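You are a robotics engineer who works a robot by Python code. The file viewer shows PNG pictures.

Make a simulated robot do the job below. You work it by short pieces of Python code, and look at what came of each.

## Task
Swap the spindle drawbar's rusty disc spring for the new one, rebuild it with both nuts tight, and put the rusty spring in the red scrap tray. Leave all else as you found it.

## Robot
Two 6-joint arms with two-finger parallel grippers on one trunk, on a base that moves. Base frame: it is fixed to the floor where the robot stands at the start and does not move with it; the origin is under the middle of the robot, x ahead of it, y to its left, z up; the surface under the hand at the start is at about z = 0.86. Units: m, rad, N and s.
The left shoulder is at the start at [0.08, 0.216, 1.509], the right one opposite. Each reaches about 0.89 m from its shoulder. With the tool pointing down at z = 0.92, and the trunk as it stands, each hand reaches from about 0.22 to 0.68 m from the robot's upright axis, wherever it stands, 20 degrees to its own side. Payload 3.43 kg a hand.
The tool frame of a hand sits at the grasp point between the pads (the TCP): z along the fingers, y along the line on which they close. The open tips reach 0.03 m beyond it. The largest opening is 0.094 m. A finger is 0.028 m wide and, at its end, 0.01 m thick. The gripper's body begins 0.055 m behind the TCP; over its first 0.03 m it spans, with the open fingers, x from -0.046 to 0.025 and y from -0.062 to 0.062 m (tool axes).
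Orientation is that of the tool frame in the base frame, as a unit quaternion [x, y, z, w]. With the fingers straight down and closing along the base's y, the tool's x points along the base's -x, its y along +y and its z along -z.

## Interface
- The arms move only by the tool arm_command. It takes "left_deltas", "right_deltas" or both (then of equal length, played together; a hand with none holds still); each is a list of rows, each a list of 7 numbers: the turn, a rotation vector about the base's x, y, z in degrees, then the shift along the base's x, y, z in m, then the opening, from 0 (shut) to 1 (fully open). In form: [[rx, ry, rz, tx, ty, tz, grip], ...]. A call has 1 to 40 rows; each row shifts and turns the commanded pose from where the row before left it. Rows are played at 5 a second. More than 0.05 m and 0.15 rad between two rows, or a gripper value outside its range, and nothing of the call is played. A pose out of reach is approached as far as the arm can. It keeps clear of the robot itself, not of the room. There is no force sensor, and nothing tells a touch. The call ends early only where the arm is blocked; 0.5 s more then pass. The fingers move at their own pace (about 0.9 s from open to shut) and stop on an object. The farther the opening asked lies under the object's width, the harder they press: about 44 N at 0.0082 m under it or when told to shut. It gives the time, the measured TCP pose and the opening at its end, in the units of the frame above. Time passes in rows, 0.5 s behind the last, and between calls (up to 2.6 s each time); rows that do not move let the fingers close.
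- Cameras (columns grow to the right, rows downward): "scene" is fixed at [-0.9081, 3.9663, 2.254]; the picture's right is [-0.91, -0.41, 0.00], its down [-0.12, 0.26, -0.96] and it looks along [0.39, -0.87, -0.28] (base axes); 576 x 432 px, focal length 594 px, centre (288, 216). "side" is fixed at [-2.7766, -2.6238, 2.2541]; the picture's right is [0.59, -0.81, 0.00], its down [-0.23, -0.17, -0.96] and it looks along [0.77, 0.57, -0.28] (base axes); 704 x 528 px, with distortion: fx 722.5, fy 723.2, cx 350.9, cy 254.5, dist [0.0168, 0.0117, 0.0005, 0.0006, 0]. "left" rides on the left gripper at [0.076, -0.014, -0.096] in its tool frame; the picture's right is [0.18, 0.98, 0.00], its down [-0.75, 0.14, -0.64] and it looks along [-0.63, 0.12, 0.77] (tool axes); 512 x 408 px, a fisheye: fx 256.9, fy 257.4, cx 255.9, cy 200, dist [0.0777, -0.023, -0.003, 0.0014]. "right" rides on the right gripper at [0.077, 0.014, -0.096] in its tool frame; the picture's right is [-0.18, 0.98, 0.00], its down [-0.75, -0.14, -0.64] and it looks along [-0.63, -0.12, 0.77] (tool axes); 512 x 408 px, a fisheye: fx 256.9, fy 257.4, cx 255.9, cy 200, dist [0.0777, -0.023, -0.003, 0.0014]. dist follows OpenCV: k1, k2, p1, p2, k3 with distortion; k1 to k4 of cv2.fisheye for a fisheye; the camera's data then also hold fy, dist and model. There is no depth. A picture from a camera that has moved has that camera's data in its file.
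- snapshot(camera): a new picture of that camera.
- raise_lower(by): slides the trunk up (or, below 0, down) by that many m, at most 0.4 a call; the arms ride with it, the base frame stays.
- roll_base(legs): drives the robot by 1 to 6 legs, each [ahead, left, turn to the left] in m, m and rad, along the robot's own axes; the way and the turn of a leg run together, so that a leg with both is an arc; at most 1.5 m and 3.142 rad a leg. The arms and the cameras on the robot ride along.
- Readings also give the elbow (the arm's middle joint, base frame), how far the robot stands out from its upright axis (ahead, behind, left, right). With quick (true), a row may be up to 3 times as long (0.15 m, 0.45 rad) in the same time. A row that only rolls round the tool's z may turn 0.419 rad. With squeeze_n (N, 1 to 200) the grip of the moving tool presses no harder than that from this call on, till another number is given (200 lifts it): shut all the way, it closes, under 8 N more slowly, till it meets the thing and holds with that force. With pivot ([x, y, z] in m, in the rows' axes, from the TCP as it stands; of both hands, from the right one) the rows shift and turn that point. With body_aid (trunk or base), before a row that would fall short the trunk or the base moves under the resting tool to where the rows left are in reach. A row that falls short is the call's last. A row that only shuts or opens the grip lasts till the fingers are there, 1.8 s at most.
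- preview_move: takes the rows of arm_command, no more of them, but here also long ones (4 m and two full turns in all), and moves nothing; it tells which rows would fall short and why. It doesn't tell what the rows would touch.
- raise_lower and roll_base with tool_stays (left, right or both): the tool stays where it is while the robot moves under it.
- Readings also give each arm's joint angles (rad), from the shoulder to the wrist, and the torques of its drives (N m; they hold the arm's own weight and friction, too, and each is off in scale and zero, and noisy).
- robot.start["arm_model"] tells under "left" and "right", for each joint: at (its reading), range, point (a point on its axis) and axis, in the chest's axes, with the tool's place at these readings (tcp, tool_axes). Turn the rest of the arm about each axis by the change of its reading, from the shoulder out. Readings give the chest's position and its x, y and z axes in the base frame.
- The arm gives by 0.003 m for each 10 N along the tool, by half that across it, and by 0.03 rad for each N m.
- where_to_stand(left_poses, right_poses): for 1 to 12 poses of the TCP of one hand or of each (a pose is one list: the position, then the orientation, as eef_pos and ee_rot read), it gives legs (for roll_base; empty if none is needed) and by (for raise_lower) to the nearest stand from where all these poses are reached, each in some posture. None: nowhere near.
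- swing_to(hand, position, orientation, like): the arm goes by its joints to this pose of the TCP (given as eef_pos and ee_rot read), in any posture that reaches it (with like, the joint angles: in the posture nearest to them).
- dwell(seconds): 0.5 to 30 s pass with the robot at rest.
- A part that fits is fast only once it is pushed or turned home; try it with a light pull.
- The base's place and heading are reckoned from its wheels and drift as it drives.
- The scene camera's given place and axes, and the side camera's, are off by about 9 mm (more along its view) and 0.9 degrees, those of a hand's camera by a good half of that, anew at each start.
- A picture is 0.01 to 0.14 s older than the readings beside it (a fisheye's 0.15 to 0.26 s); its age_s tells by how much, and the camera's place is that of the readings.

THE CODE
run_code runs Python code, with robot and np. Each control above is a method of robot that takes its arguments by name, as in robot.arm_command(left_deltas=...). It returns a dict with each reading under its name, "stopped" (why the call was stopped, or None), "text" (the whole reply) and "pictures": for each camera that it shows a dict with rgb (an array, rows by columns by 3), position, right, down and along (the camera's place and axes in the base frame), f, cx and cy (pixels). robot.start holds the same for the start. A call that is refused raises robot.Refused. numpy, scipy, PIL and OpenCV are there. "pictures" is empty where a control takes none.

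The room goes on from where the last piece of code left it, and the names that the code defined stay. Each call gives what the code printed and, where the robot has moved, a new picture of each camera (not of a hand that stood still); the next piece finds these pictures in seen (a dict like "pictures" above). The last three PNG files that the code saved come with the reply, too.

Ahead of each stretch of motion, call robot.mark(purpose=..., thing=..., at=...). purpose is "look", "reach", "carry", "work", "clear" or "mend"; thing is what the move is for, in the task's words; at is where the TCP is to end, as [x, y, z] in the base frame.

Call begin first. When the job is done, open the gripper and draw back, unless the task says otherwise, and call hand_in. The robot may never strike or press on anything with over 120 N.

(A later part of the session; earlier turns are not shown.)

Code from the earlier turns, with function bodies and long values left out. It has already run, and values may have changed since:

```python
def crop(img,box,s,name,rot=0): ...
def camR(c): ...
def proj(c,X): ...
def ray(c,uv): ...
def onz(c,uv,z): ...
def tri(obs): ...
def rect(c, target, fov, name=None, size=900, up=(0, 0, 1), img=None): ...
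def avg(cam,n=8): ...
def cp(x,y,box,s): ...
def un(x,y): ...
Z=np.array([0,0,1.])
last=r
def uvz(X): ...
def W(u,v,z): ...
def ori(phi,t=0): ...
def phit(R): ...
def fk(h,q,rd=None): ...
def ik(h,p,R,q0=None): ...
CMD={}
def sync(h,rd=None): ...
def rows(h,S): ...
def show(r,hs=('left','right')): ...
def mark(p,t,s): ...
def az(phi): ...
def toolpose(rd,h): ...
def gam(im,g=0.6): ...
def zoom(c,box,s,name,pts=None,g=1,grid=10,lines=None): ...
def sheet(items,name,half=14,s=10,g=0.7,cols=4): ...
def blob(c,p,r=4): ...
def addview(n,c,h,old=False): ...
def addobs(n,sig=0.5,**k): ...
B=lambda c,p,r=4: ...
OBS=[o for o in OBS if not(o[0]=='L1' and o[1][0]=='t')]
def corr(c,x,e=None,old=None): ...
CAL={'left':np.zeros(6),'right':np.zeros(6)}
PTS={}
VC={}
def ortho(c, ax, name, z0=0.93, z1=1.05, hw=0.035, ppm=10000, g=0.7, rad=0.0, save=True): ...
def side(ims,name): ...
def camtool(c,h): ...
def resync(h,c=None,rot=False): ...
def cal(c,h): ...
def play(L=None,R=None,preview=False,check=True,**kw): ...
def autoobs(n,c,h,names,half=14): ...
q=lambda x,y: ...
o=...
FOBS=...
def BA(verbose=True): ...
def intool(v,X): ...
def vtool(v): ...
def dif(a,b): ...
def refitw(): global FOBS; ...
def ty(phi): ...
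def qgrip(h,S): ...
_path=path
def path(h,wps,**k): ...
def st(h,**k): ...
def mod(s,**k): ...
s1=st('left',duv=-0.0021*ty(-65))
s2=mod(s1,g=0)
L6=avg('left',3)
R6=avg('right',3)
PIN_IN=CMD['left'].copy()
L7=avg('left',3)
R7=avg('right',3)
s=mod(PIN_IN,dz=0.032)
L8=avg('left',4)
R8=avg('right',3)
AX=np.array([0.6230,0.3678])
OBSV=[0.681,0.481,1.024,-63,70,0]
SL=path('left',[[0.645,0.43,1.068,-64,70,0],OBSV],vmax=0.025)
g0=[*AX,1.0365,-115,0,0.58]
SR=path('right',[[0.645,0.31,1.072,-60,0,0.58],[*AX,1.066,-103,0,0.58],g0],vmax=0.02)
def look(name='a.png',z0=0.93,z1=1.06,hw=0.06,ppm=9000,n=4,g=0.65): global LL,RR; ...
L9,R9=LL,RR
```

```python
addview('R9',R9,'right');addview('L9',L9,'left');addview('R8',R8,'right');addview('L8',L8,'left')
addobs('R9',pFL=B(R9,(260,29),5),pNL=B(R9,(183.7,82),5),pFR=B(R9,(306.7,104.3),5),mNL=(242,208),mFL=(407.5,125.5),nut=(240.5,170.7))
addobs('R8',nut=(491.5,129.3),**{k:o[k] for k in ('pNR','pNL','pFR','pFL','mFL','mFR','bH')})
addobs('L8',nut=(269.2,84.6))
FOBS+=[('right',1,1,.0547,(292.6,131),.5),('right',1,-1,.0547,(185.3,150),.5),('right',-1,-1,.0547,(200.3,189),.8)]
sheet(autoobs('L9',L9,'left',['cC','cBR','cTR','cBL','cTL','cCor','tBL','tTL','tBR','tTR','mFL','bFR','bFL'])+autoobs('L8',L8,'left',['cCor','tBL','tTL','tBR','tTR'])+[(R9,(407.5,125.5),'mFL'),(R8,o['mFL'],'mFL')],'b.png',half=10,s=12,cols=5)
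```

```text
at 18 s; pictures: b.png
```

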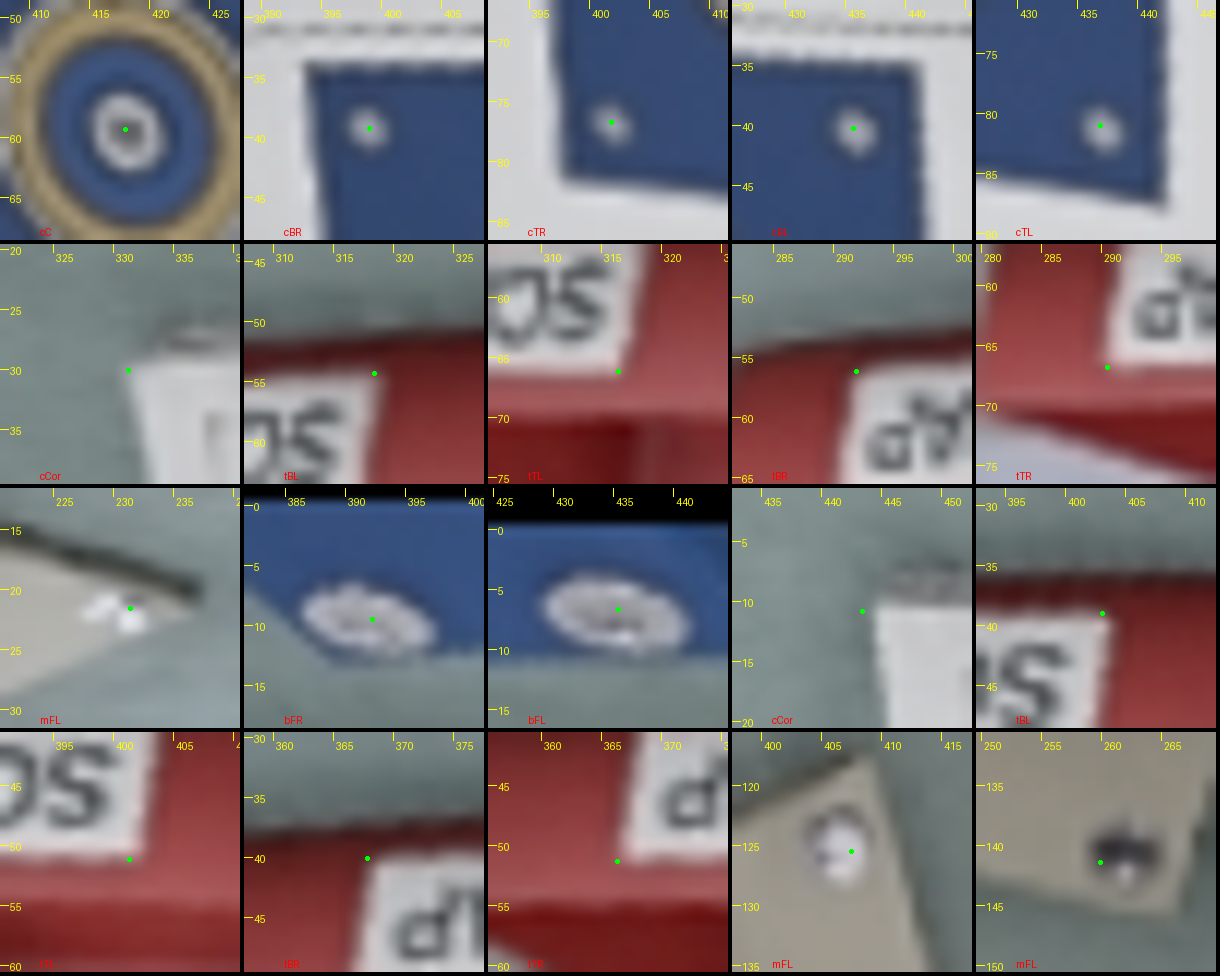

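```python
OBS=[x for x in OBS if not (x[0]=='R8' and x[1]!='nut') and not (x[0]=='R9' and x[1]=='mFL')]
addobs('R9',mFL=(406.4,124.9))
addobs('R8',mFL=(262,141.2),**{k:B(R8,B(R8,np.array(o[k])+[1,0],4),4) for k in ('pNR','pNL','pFR','pFL')},**{k:B(R8,B(R8,np.array(o[k])+[1,0],3),3) for k in ('bNR','bNL','bFR','bFL')})
addobs('L9',cC=(417.3,59.5),cBR=(397.8,39.3),cTR=(400.9,76.9),cBL=(435,40.5),cTL=(436.1,81.4),cCor=(329.8,29.9),tBL=(318.3,54.1),tTL=(315.8,66.4),tBR=(290.9,56.3),tTR=(289.5,66.8),mFL=(229.8,21.8),bFR=(390.9,9.3),bFL=(434.3,7))
addobs('L8',cCor=(443.3,10.6),tBL=(402.8,39),tTL=(401,50.7),tBR=(367.4,40.1),tTR=(365.5,51.3))
# nut bottom centre line in L9 from the rectified picture
cL=cal(L9,'left');A_=W(*AX,0);d_=A_-cL['position'];d_[2]=0;d_/=np.linalg.norm(d_);s_=np.cross(d_,Z)
addobs('L9',nut=proj(cL,A_+0.0015*s_+1.0203*Z)[0])
BA(False);refitw();BA()
print('nut',uvz(PTS['nut']),'in tool',intool('R9',PTS['nut']),'tool',uvz(vtool('R9')[0]),CMD['right'])
print('plate centre',uvz((PTS['pFL']+PTS['pNR']+PTS['pFR']+PTS['pNL'])/4))
p,M=vtool('R9');xf,zf,dw=CAL['f']
pts=[p+M@np.array([x*xf,y*(0.0547+dw)/2,zf]) for x in(-1,1) for y in(-1,1)]
zoom(L9,(50,80,190,190),9,'a.png',proj(VC['L9'],pts),g=0.6)
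```

```text
cost 80.36476418727082 {'left': array([ 2.9, -4.7, -3.4,  5.2,  2.6, -5.9]), 'right': array([ 6.1, -0.2,  9.3, -2. , -9.5, -1.3]), 'f': array([13.4, 30.3,  2.2]), 'old': array([-2.1,  0.4, -3.6])} sd [0.4 0.7 0.7 2.1 2.4 1.5 0.3 0.7 0.8 1.9 2.  1.5 1.1 2.1 2.5 0.2 1.1 0.4]
('right', np.float64(0.07344214260448094)) 0.0736645048933406
('right', 0.0547) 0.054512682109444946
('left', np.float64(0.05085974825803605)) 0.050902589334208506
('left', np.float64(0.06191308331007963)) 0.061915237417073894
R0 rms 0.21 pose [ 0.3 -0.2  0.3 -0.9 -0.6 -0.9] []
L0 rms 0.2 pose [-0.3  0.2  0.2 -0.6 -1.  -0.2] []
R1 rms 0.2 pose [-0.5 -0.3  0.3  0.4  0.6 -0.8] []
L1 rms 0.24 pose [-0.5 -1.3  0.1 -1.3  1.8 -0.5] []
L2 rms 0.15 pose [ 1.   0.3  0.4  0.7 -1.1  0.1] []
R4 rms 0.26 pose [-0.5  0.  -2.  -0.2 -1.2 -1.3] []
L3 rms 0.17 pose [-1.3  0.2  0.2 -0.3  1.   1.6] []
L4 rms 0.27 pose [ 1.2  0.3  0.1 -0.9  1.7  0.2] []
R9 rms 0.15 pose [-0.8  1.1  1.4  0.8  0.6 20. ] []
L9 rms 0.15 pose [ 1.1 -0.9 -1.1 -0.1 -0.8  0.5] []
R8 rms 0.15 pose [ 0.2  0.4 -0.5 -0.4  1.5 -0.7] []
L8 rms 0.15 pose [ 0.2 -0.1  0.   0.4  0.9  1.2] []
finger right -1 -1 0.0736645048933406 [-0.1 -1.4]
finger left 1 -1 0.061915237417073894 [-0.  -0.8]
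cost 80.16410108531532 {'left': array([ 2.9, -4.7, -3.5,  5.2,  2.5, -5.9]), 'right': array([ 6.1, -0.2,  9.3, -2. , -9.5, -1.3]), 'f': array([13.4, 30.4,  2.3]), 'old': array([-2.1,  0.4, -3.6])} sd [0.4 0.7 0.7 2.1 2.4 1.5 0.3 0.7 0.8 1.9 2.  1.5 1.1 2.1 2.5 0.2 1.1 0.4]
mFL [0.7603 0.2341 0.8632] [0.6 0.6 0.9]
mFR [ 0.7569 -0.0832  0.8626] [0.9 1.6 2. ]
mNL [0.5231 0.2375 0.8629] [0.7 0.7 0.9]
pFL [0.6664 0.4105 0.8797] [0.5 0.6 0.9]
pFR [0.6655 0.3244 0.8799] [0.5 0.5 0.8]
pNL [0.5799 0.4116 0.8794] [0.5 0.7 1. ]
pNR [0.579  0.3256 0.879 ] [0.6 0.6 0.9]
pin [0.6229 0.3671 1.039 ] [0.4 0.9 0.8]
nut [0.6234 0.3679 1.0186] in tool [ 0.0016 -0.0005  0.0197] tool [0.6233 0.3664 1.0383] [   0.623     0.3678    1.0365 -115.        0.        0.58  ]
plate centre [0.6227 0.368  0.8795]
at 18 s; pictures: a.png
```

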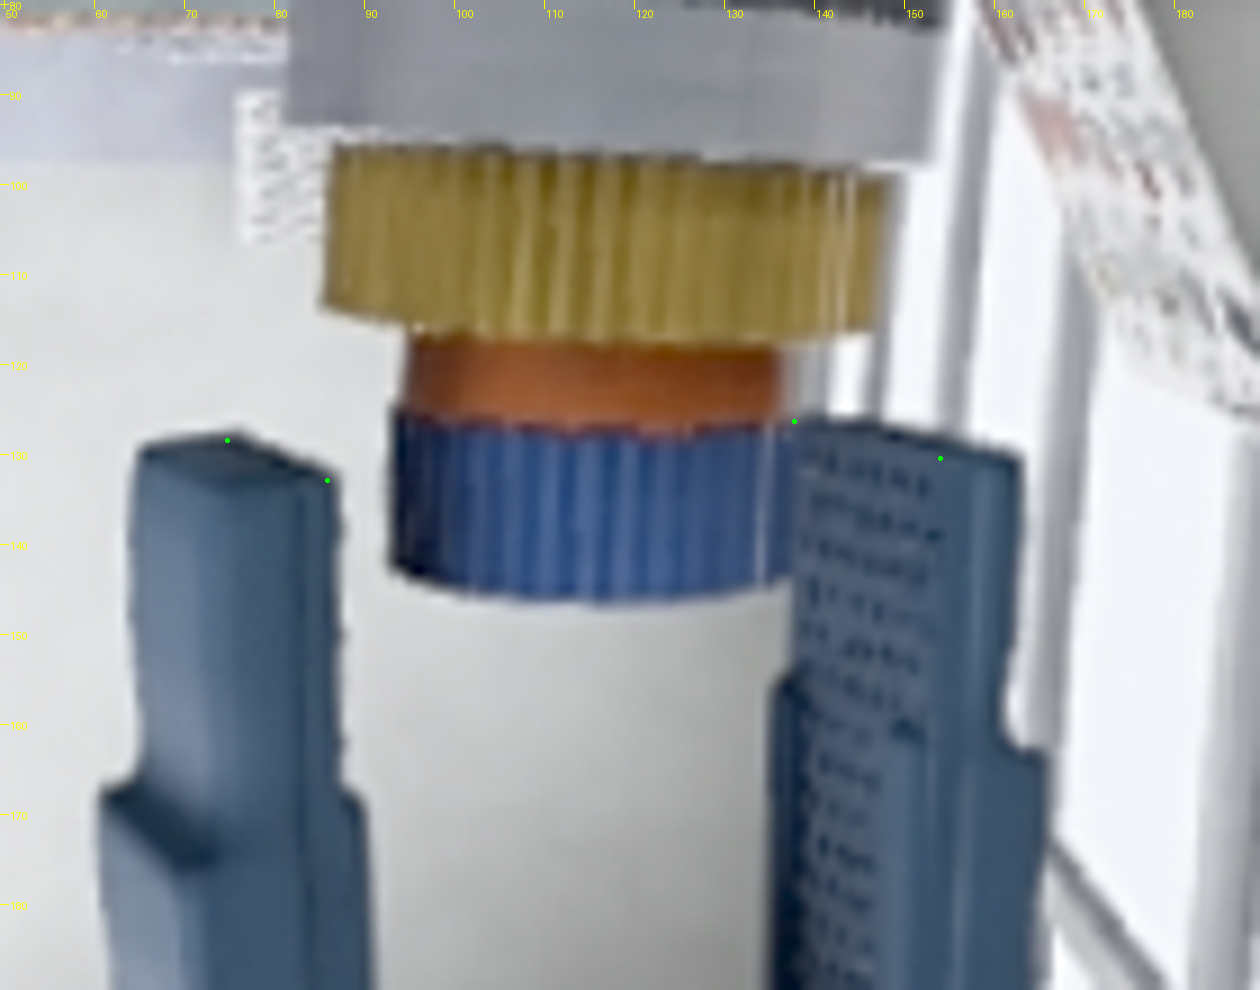

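```python
OC=dict(VC['L9'])   # the watching camera's fitted pose
AX=uvz(PTS['nut'])[:2]
def obs(n=4):
    global LL
    LL=avg('left',n);return dict(OC,rgb=LL['rgb'])
def look(name='a.png',z0=0.93,z1=1.06,hw=0.05,ppm=9000,n=4,g=0.65):
    global LO,RR
    LO=obs(n);RR=avg('right',n)
    return ortho(LO,AX,name,z0,z1,hw,ppm,g)
AC=np.array([0.6233,0.3696])
s1=st('right',uv=AC,z=1.036);s2=mod(s1,g=0)
mark('reach','blue nut',s1)
play(R=[s1,s2])
i0=look(None,0.975,1.045,0.035,10000);R10=RR;O10=LO
mark('work','blue nut',s2)
play(R=[mod(s2,dphi=a) for a in (8,22,42,64,86,105)])
i1=look(None,0.975,1.045,0.035,10000);R11=RR;O11=LO
side([i0,i1],'a.png')
side([zoom(c,(180,90,310,220),5,None,g=0.7) for c in (R10,R11)],'b.png')
```

```text
right uvz [0.6226 0.3703 1.0347] err mm [-0.7  0.7 -1.3] phi,t,roll [-115.1    0.2    0.2] w 0.035 
   q [-0.794, 0.517, 0.0, 1.26, -0.002, -1.78, 2.794] tq [-0.16, 16.5, -1.47, 7.88, -0.03, 0.13, -0.24]
t 19.5 stopped None chest [0.2219, 0.1562, 1.5079]
right uvz [0.6201 0.3689 1.0353] err mm [-3.2 -0.7 -0.7] phi,t,roll [-9.7  0.1  0.1] w 0.035 
   q [-0.794, 0.508, 0.0, 1.274, 0.0, -1.78, 0.956] tq [0.89, 18.92, -1.48, 8.65, -0.52, 1.05, -0.28]
t 21.3 stopped None chest [0.2211, 0.1568, 1.5086]
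at 21 s; pictures: scene, right, side, a.png, b.png
```

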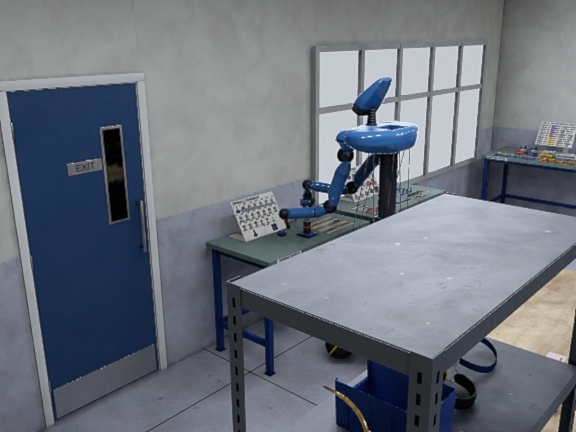

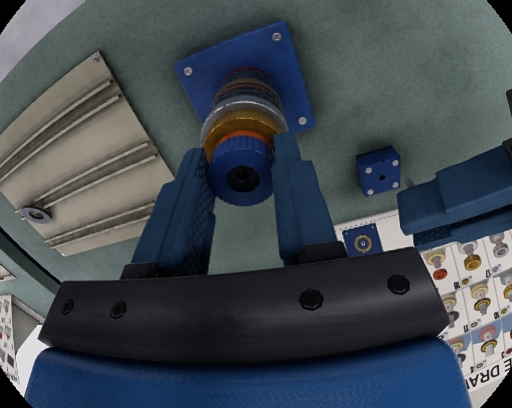

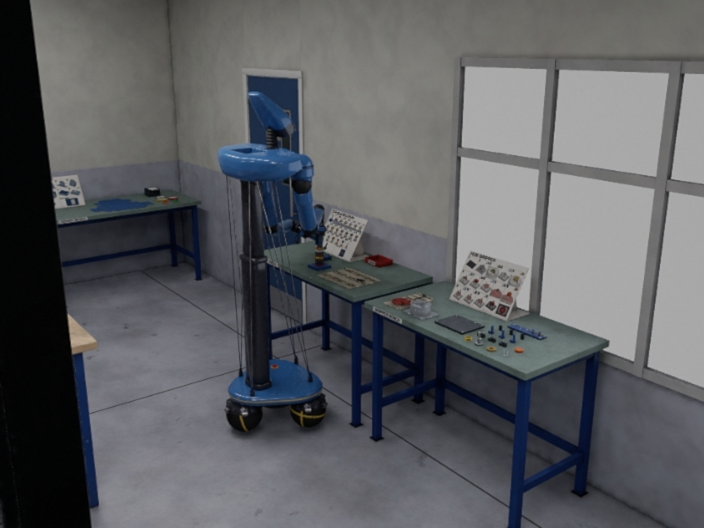

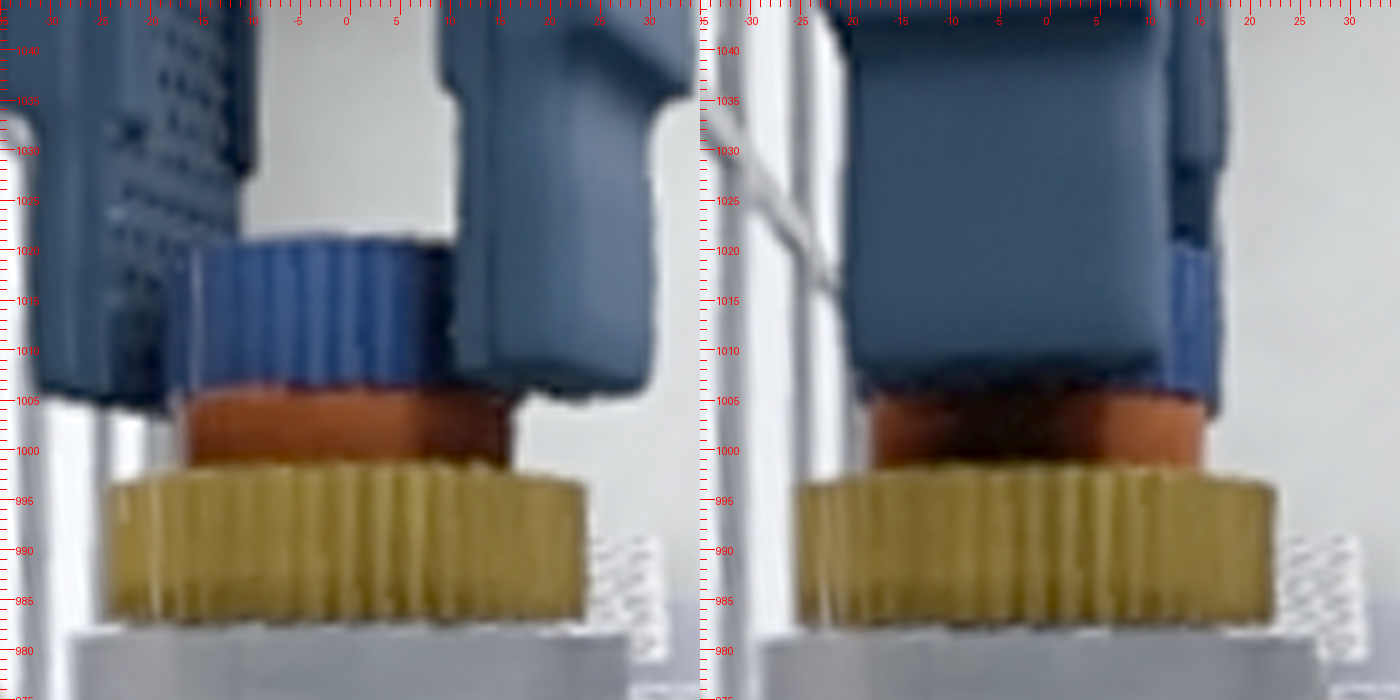

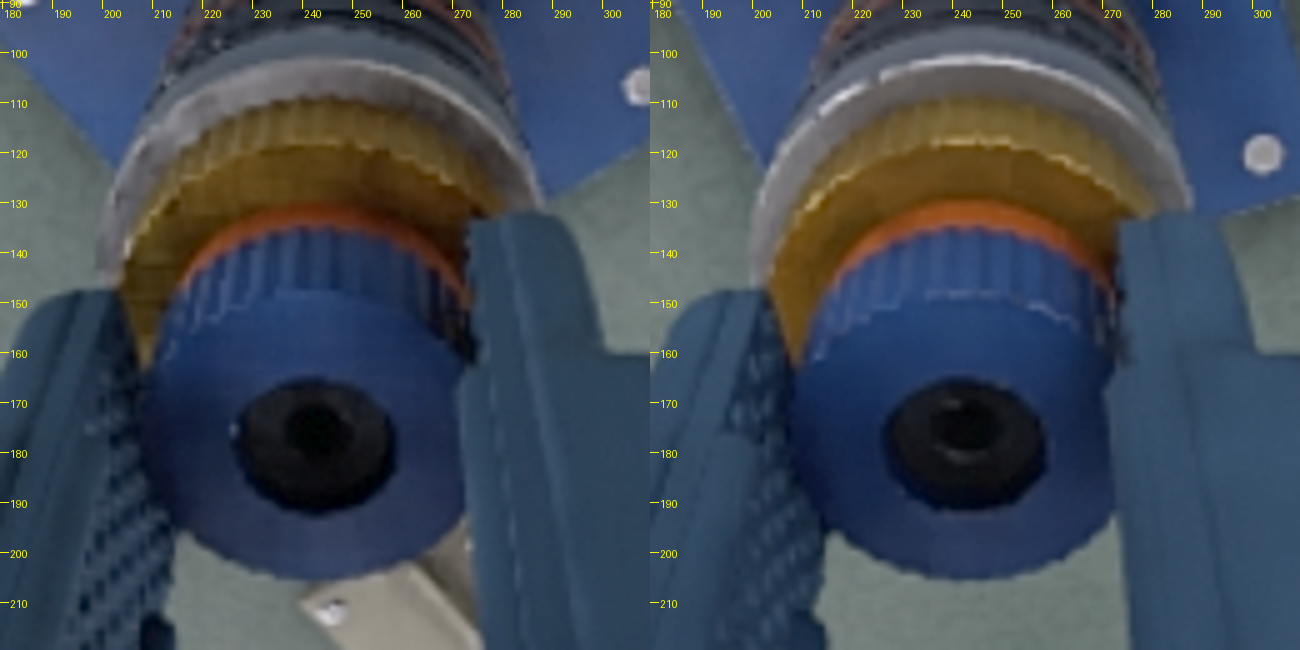

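```python
AC=np.array([0.6226,0.3679])
def turn(phi1,pitch,ex=0.0,step=22,hold=1,g=None,dz=0):
    s=CMD['right'].copy();d=phi1-s[3];N=int(np.ceil(abs(d)/step))+1
    x=np.r_[0.5,np.ones(N-2),0.5] if N>2 else np.ones(N);x=np.cumsum(x)/x.sum();S=[]
    for a in x:
        ph=s[3]+a*d;S.append([*(AC-ex*az(ph)),s[2]+a*(d/360*pitch+dz),ph,0,s[5] if g is None else g])
    return np.array(S+[S[-1]]*hold)
S=turn(208,0.002,0.0018,dz=0.0004)
mark('work','blue nut',S[-1])
try:
    play(R=S)
except robot.Refused as e:
    print('refused',e)
i2=look(None,0.975,1.045,0.035,10000);R12=RR
side([i0,i2],'a.png')
side([zoom(c,(180,90,310,220),5,None,g=0.7) for c in (R10,R12)],'b.png')
```

```text
refused row 1 steps farther than a row can; nothing moved
at 21 s; pictures: scene, side, a.png, b.png
```

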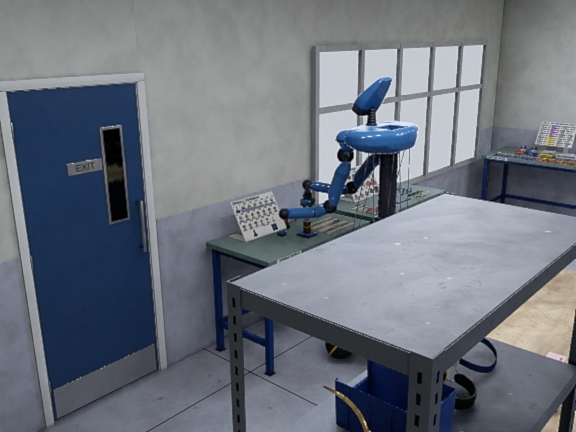

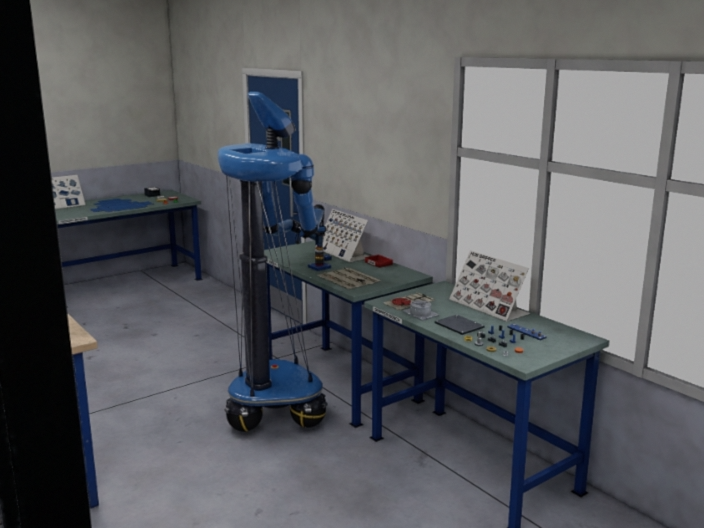

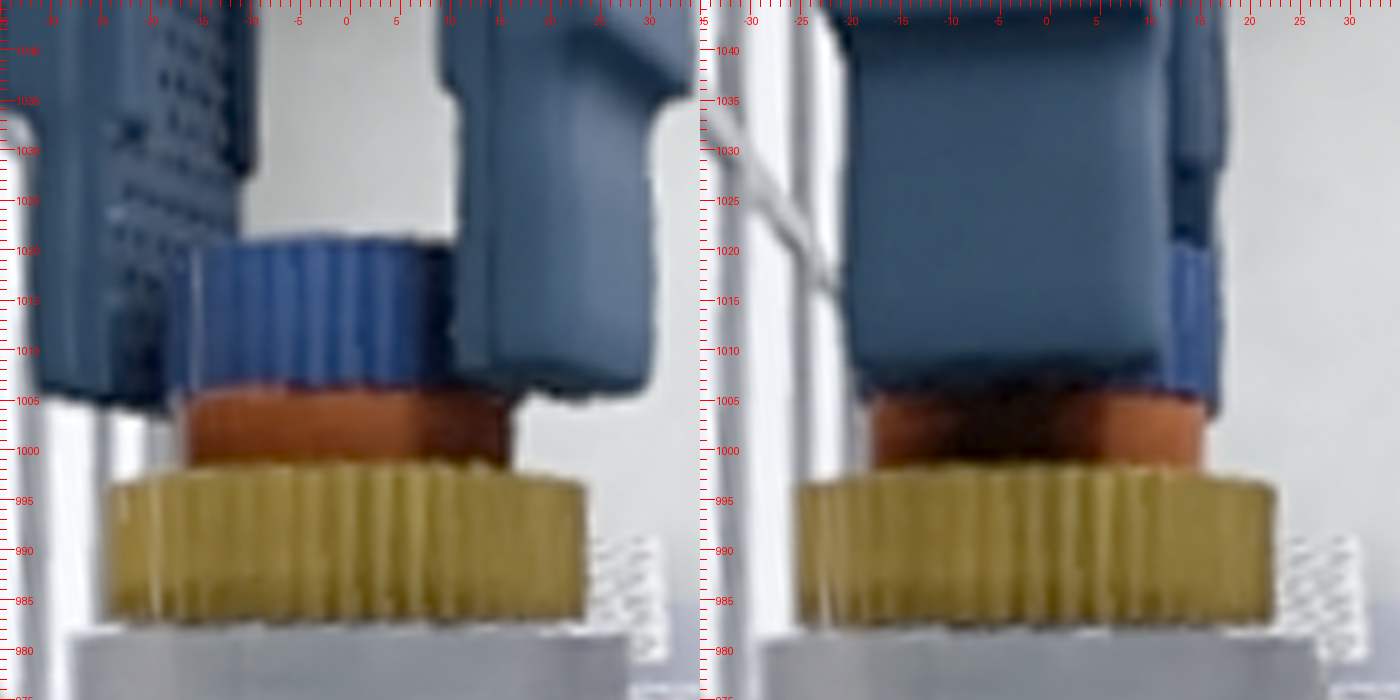

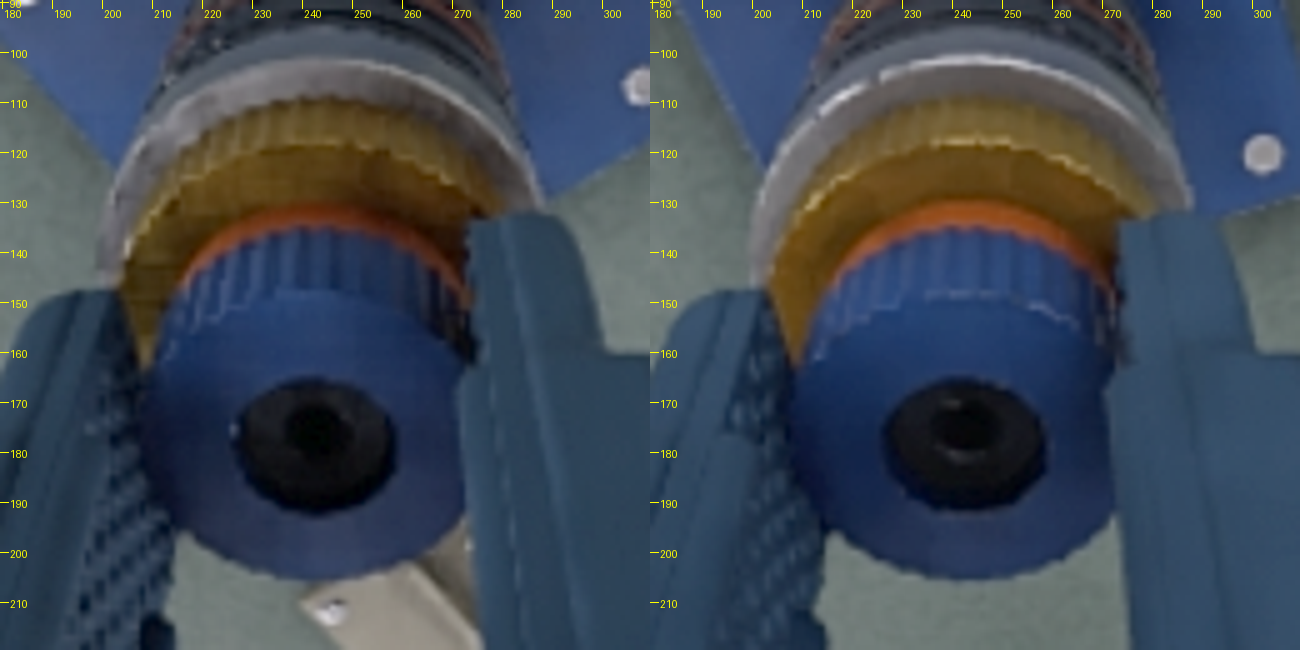

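```python
def turn(phi1,pitch,ex=0.0,step=22,hold=1,g=None,dz=0):
    s=CMD['right'].copy();d=phi1-s[3];N=max(int(np.ceil((abs(d)-16)/step)),1)
    x=np.r_[8,np.full(N,(abs(d)-16)/N),8] if abs(d)>20 else np.ones(3);x=np.cumsum(x)/x.sum();S=[]
    for a in x:
        ph=s[3]+a*d;S.append([*(AC-ex*az(ph)),s[2]+a*(d/360*pitch+dz),ph,0,s[5] if g is None else g])
    return np.array(S+[S[-1]]*hold)
S=turn(208,0.002,0.0018,dz=0.0004)
mark('work','blue nut',S[-1])
try:
    play(R=S);QUICK=False
except robot.Refused as e:
    print('refused',e);QUICK=True
    play(R=S,quick=True)
i2=look(None,0.975,1.045,0.035,10000);R12=RR
side([i0,i2],'a.png')
side([zoom(c,(180,90,310,220),5,None,g=0.7) for c in (R10,R12)],'b.png')
```

```text
right uvz [0.6242 0.3695 1.0373] err mm [ 0.1  0.8 -0.3] phi,t,roll [-152.     0.1    0.1] w 0.035 
   q [-0.792, 0.515, 0.0, 1.269, -0.002, -1.785, -2.847] tq [-0.18, 16.97, -1.42, 7.29, -0.3, -0.39, -0.27]
t 24.1 stopped None chest [0.2253, 0.1557, 1.5094]
at 24 s; pictures: scene, right, side, a.png, b.png
```

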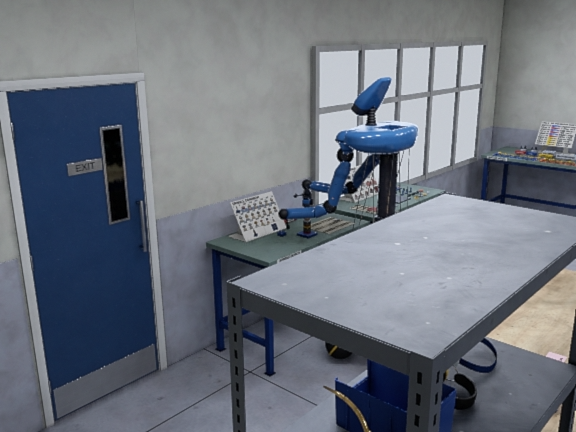

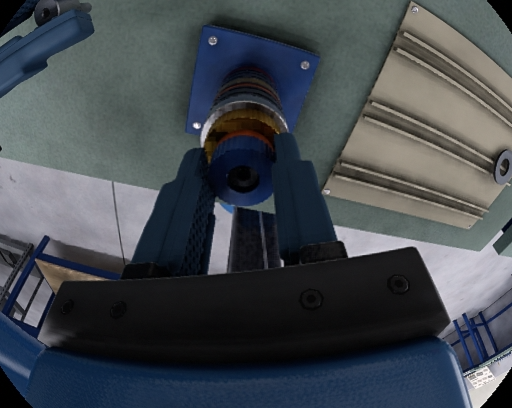

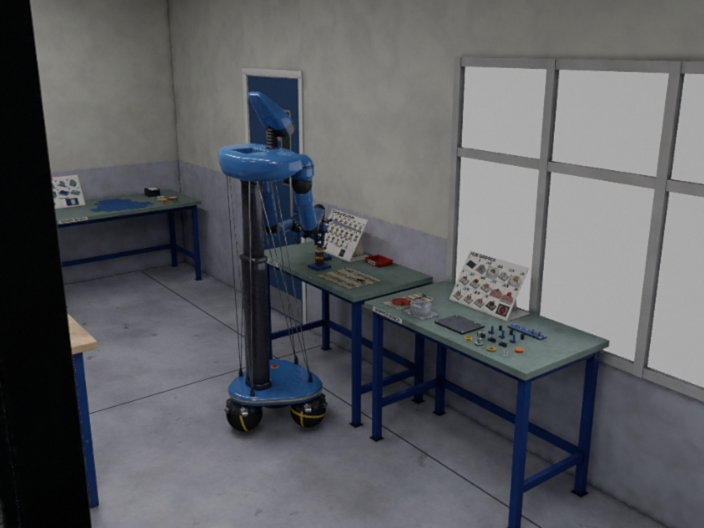

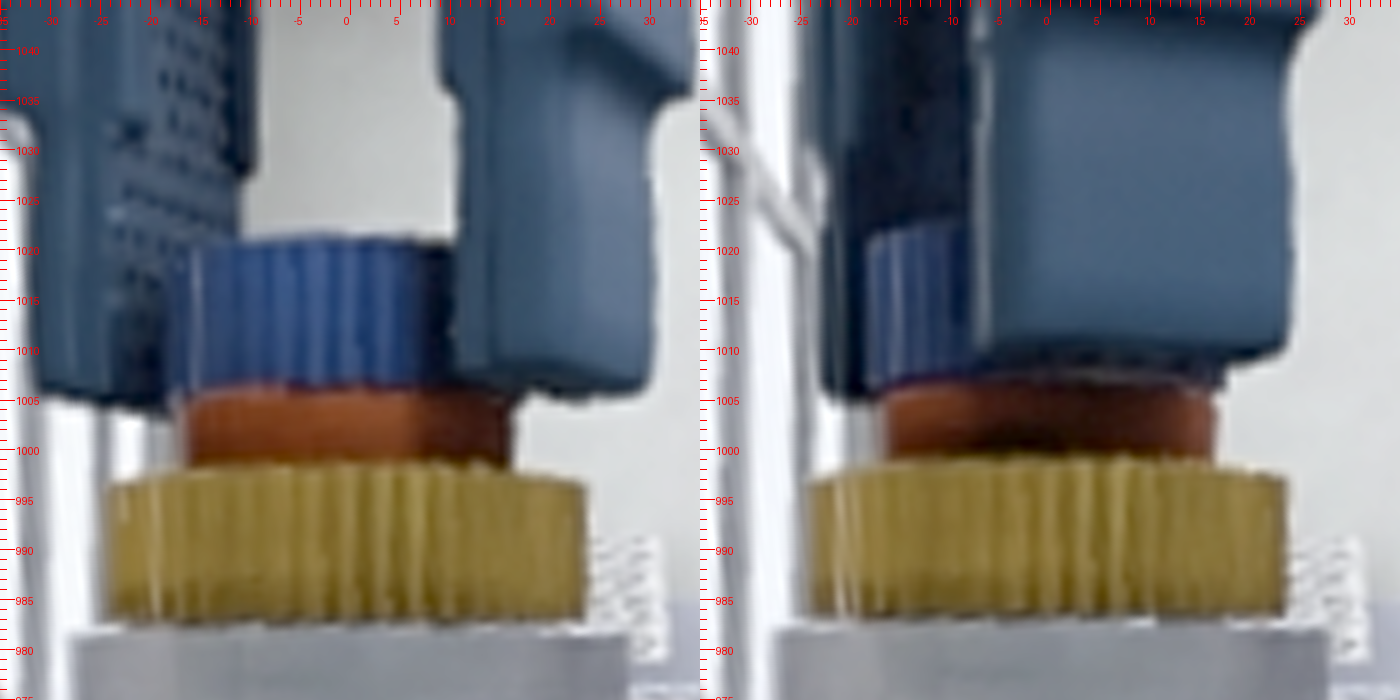

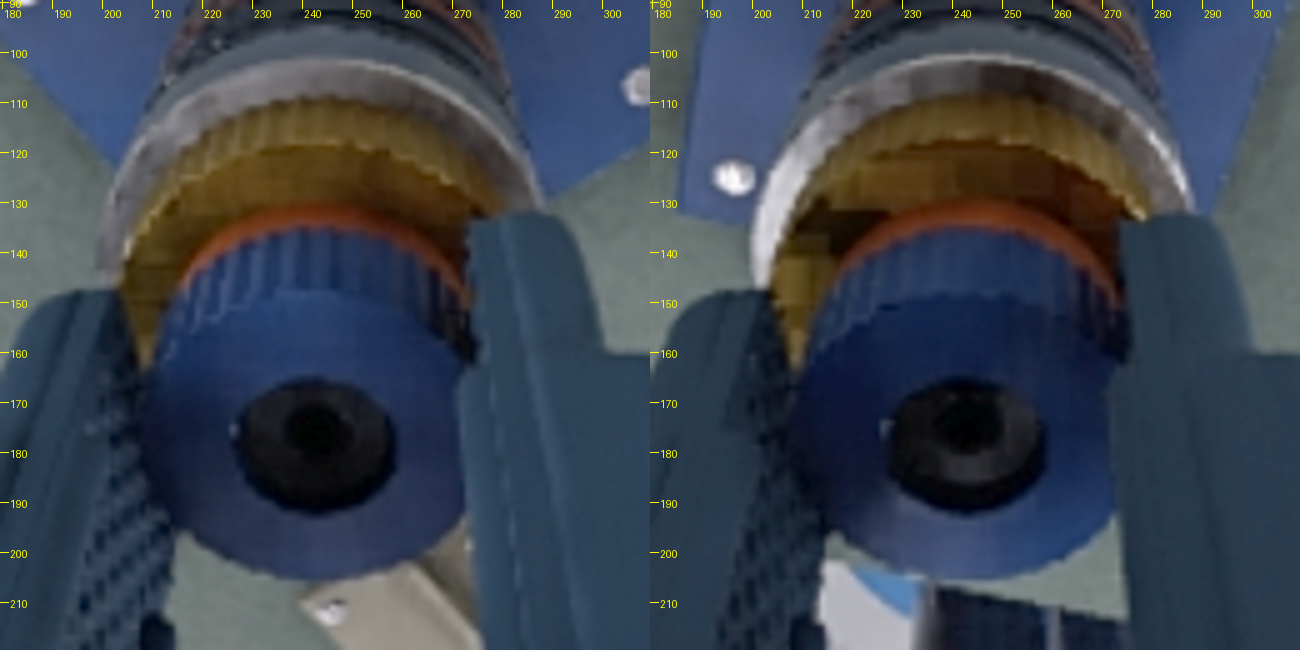

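```python
s=st('right',dz=0.003)
mark('work','blue nut',s)
play(R=[s,s])
i3=look(None,0.975,1.045,0.035,10000);R13=RR
side([i2,i3],'a.png')
```

```text
right uvz [0.6242 0.3695 1.0373] err mm [ 0.1  0.8 -3.3] phi,t,roll [-151.7    0.     0.1] w 0.035 
   q [-0.792, 0.511, 0.0, 1.276, 0.0, -1.789, -2.852] tq [1.01, 19.3, -1.56, 10.09, -0.39, -0.5, -0.28]
t 24.5 stopped None chest [0.2254, 0.1576, 1.5087]
at 25 s; pictures: scene, side, a.png
```

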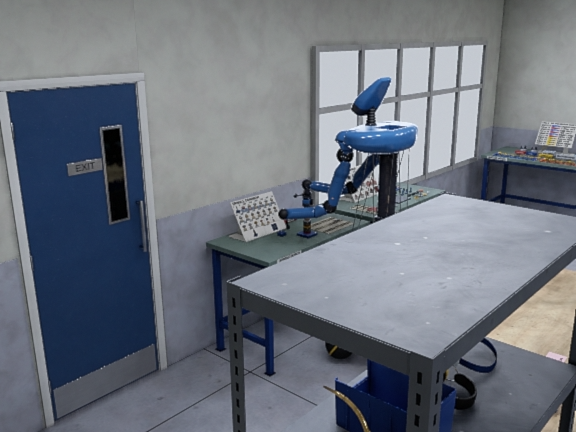

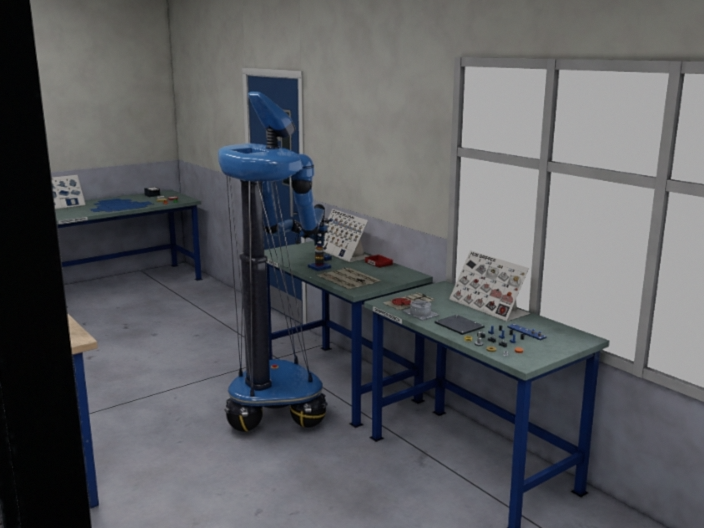

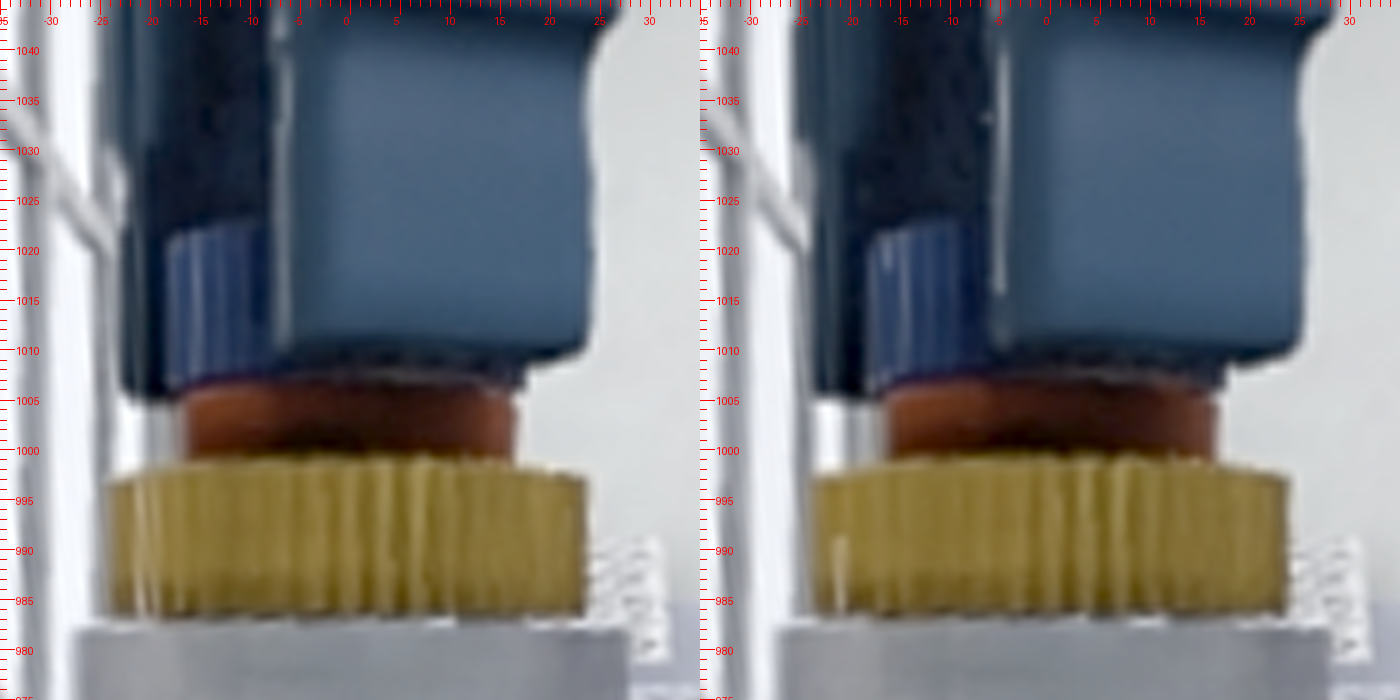

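```python
def settle(t=0.5):
    global last
    last=robot.dwell(seconds=t);show(last,['right'])
settle()
i3=look(None,0.975,1.045,0.035,10000);R13=RR
side([i0,i3],'a.png')
side([zoom(c,(180,90,310,220),5,None,g=0.6) for c in (R10,R13)],'b.png')
```

```text
right uvz [0.6242 0.3695 1.0373] err mm [ 0.1  0.8 -3.3] phi,t,roll [-151.6    0.     0.1] w 0.035 
   q [-0.792, 0.513, 0.0, 1.274, 0.0, -1.787, -2.852] tq [1.22, 19.03, -1.61, 9.94, -0.45, -0.62, -0.28]
t 25.0 stopped None chest [0.2251, 0.1574, 1.5089]
at 25 s; pictures: scene, side, a.png, b.png
```

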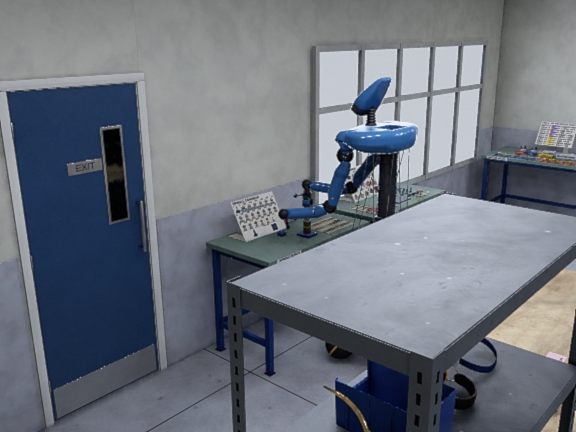

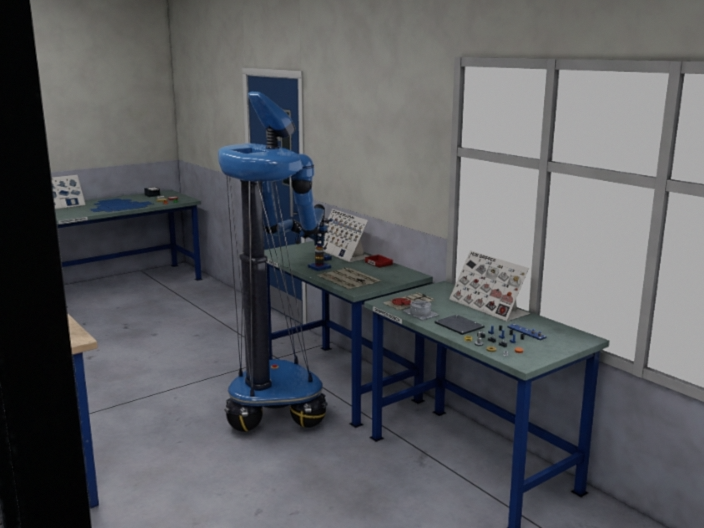

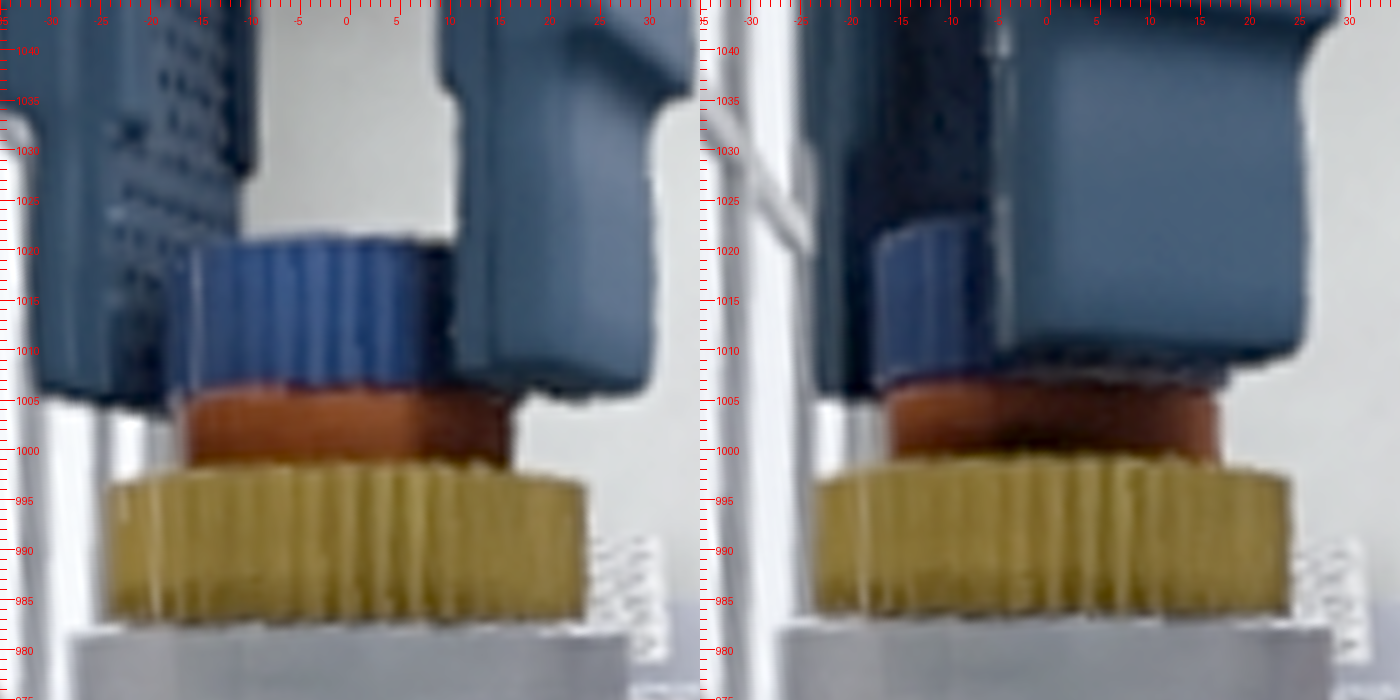

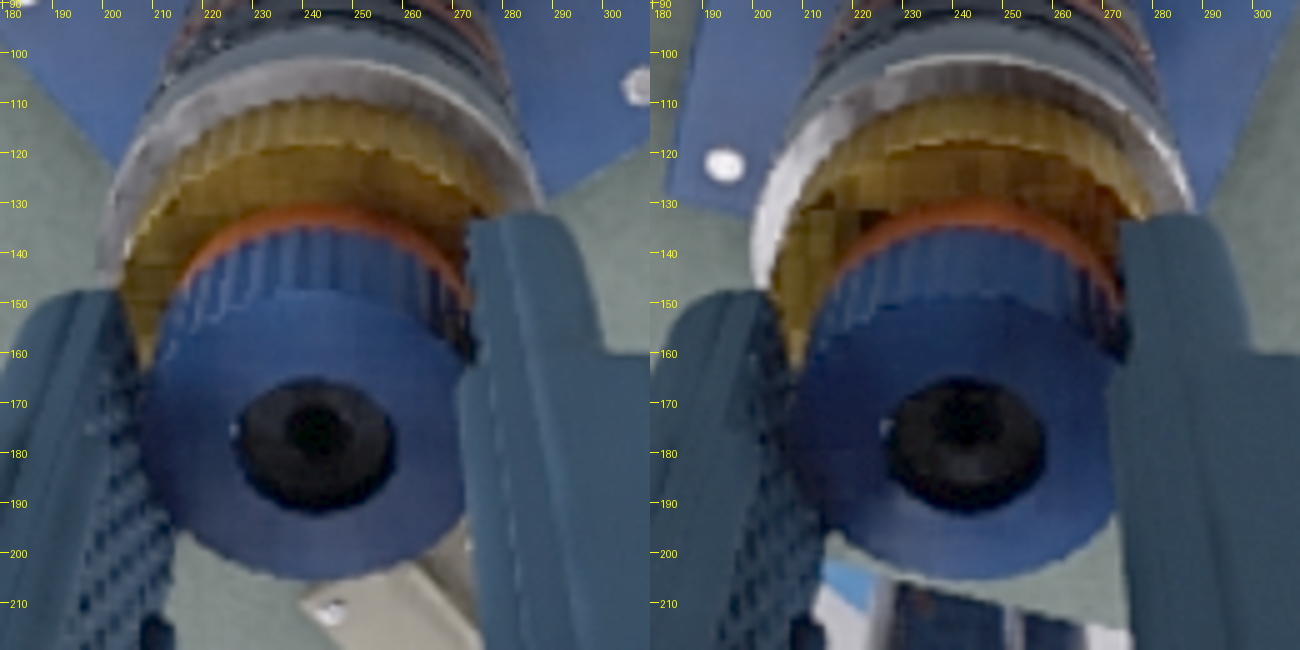

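```python
def seq(*parts):
    # parts: functions of the running state -> rows
    keep=CMD['right'].copy();S=[]
    for f in parts:
        r_=np.atleast_2d(f());S+=list(r_);CMD['right']=np.array(S[-1])
    CMD['right']=keep;return np.array(S)
def turn(phi1,dz=0,ex=0.0,step=23,g=None,uv=None):
    s=CMD['right'].copy();d=phi1-s[3];N=max(int(np.ceil((abs(d)-16)/step)),1);uv=AC if uv is None else uv
    x=np.r_[8,np.full(N,(abs(d)-16)/N),8] if abs(d)>24 else np.ones(3);x=np.cumsum(x)/x.sum();S=[]
    for a in x:
        ph=s[3]+a*d;S.append([*(uv-ex*az(ph)),s[2]+a*dz,ph,0,s[5] if g is None else g])
    return np.array(S)
def grip(g): return st('right',g=g)
def stroke(p0,p1,zg,dz,gopen):
    return seq(lambda:grip(gopen),lambda:turn(p0,zg-CMD['right'][2]),lambda:grip(0),lambda:turn(p1,dz))
S=stroke(-122,212,1.0372,0.0035,0.5);print(len(S))
mark('work','blue nut',S[-1])
play(R=S);settle()
i3=look(None,0.975,1.045,0.035,10000);R14=RR
side([i0,i3],'a.png')
side([zoom(c,(180,90,310,220),5,None,g=0.6) for c in (R10,R14)],'b.png')
```

```text
34
right uvz [0.6209 0.3677 1.038 ] err mm [-1.7 -0.2 -2.7] phi,t,roll [-147.5    0.4   -0.2] w 0.0345 
   q [-0.791, 0.511, 0.0, 1.274, 0.003, -1.794, -2.925] tq [1.34, 21.28, -1.4, 9.83, -0.48, 0.32, -0.26]
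t 33.5 stopped None chest [0.223, 0.1563, 1.5082]
right uvz [0.6209 0.3677 1.038 ] err mm [-1.7 -0.2 -2.7] phi,t,roll [-147.5    0.4   -0.2] w 0.0345 
   q [-0.791, 0.511, 0.0, 1.276, 0.003, -1.796, -2.925] tq [1.21, 21.15, -1.47, 10.11, -0.57, 0.41, -0.25]
t 34.0 stopped None chest [0.2232, 0.1563, 1.5082]
at 34 s; pictures: scene, right, side, a.png, b.png
```

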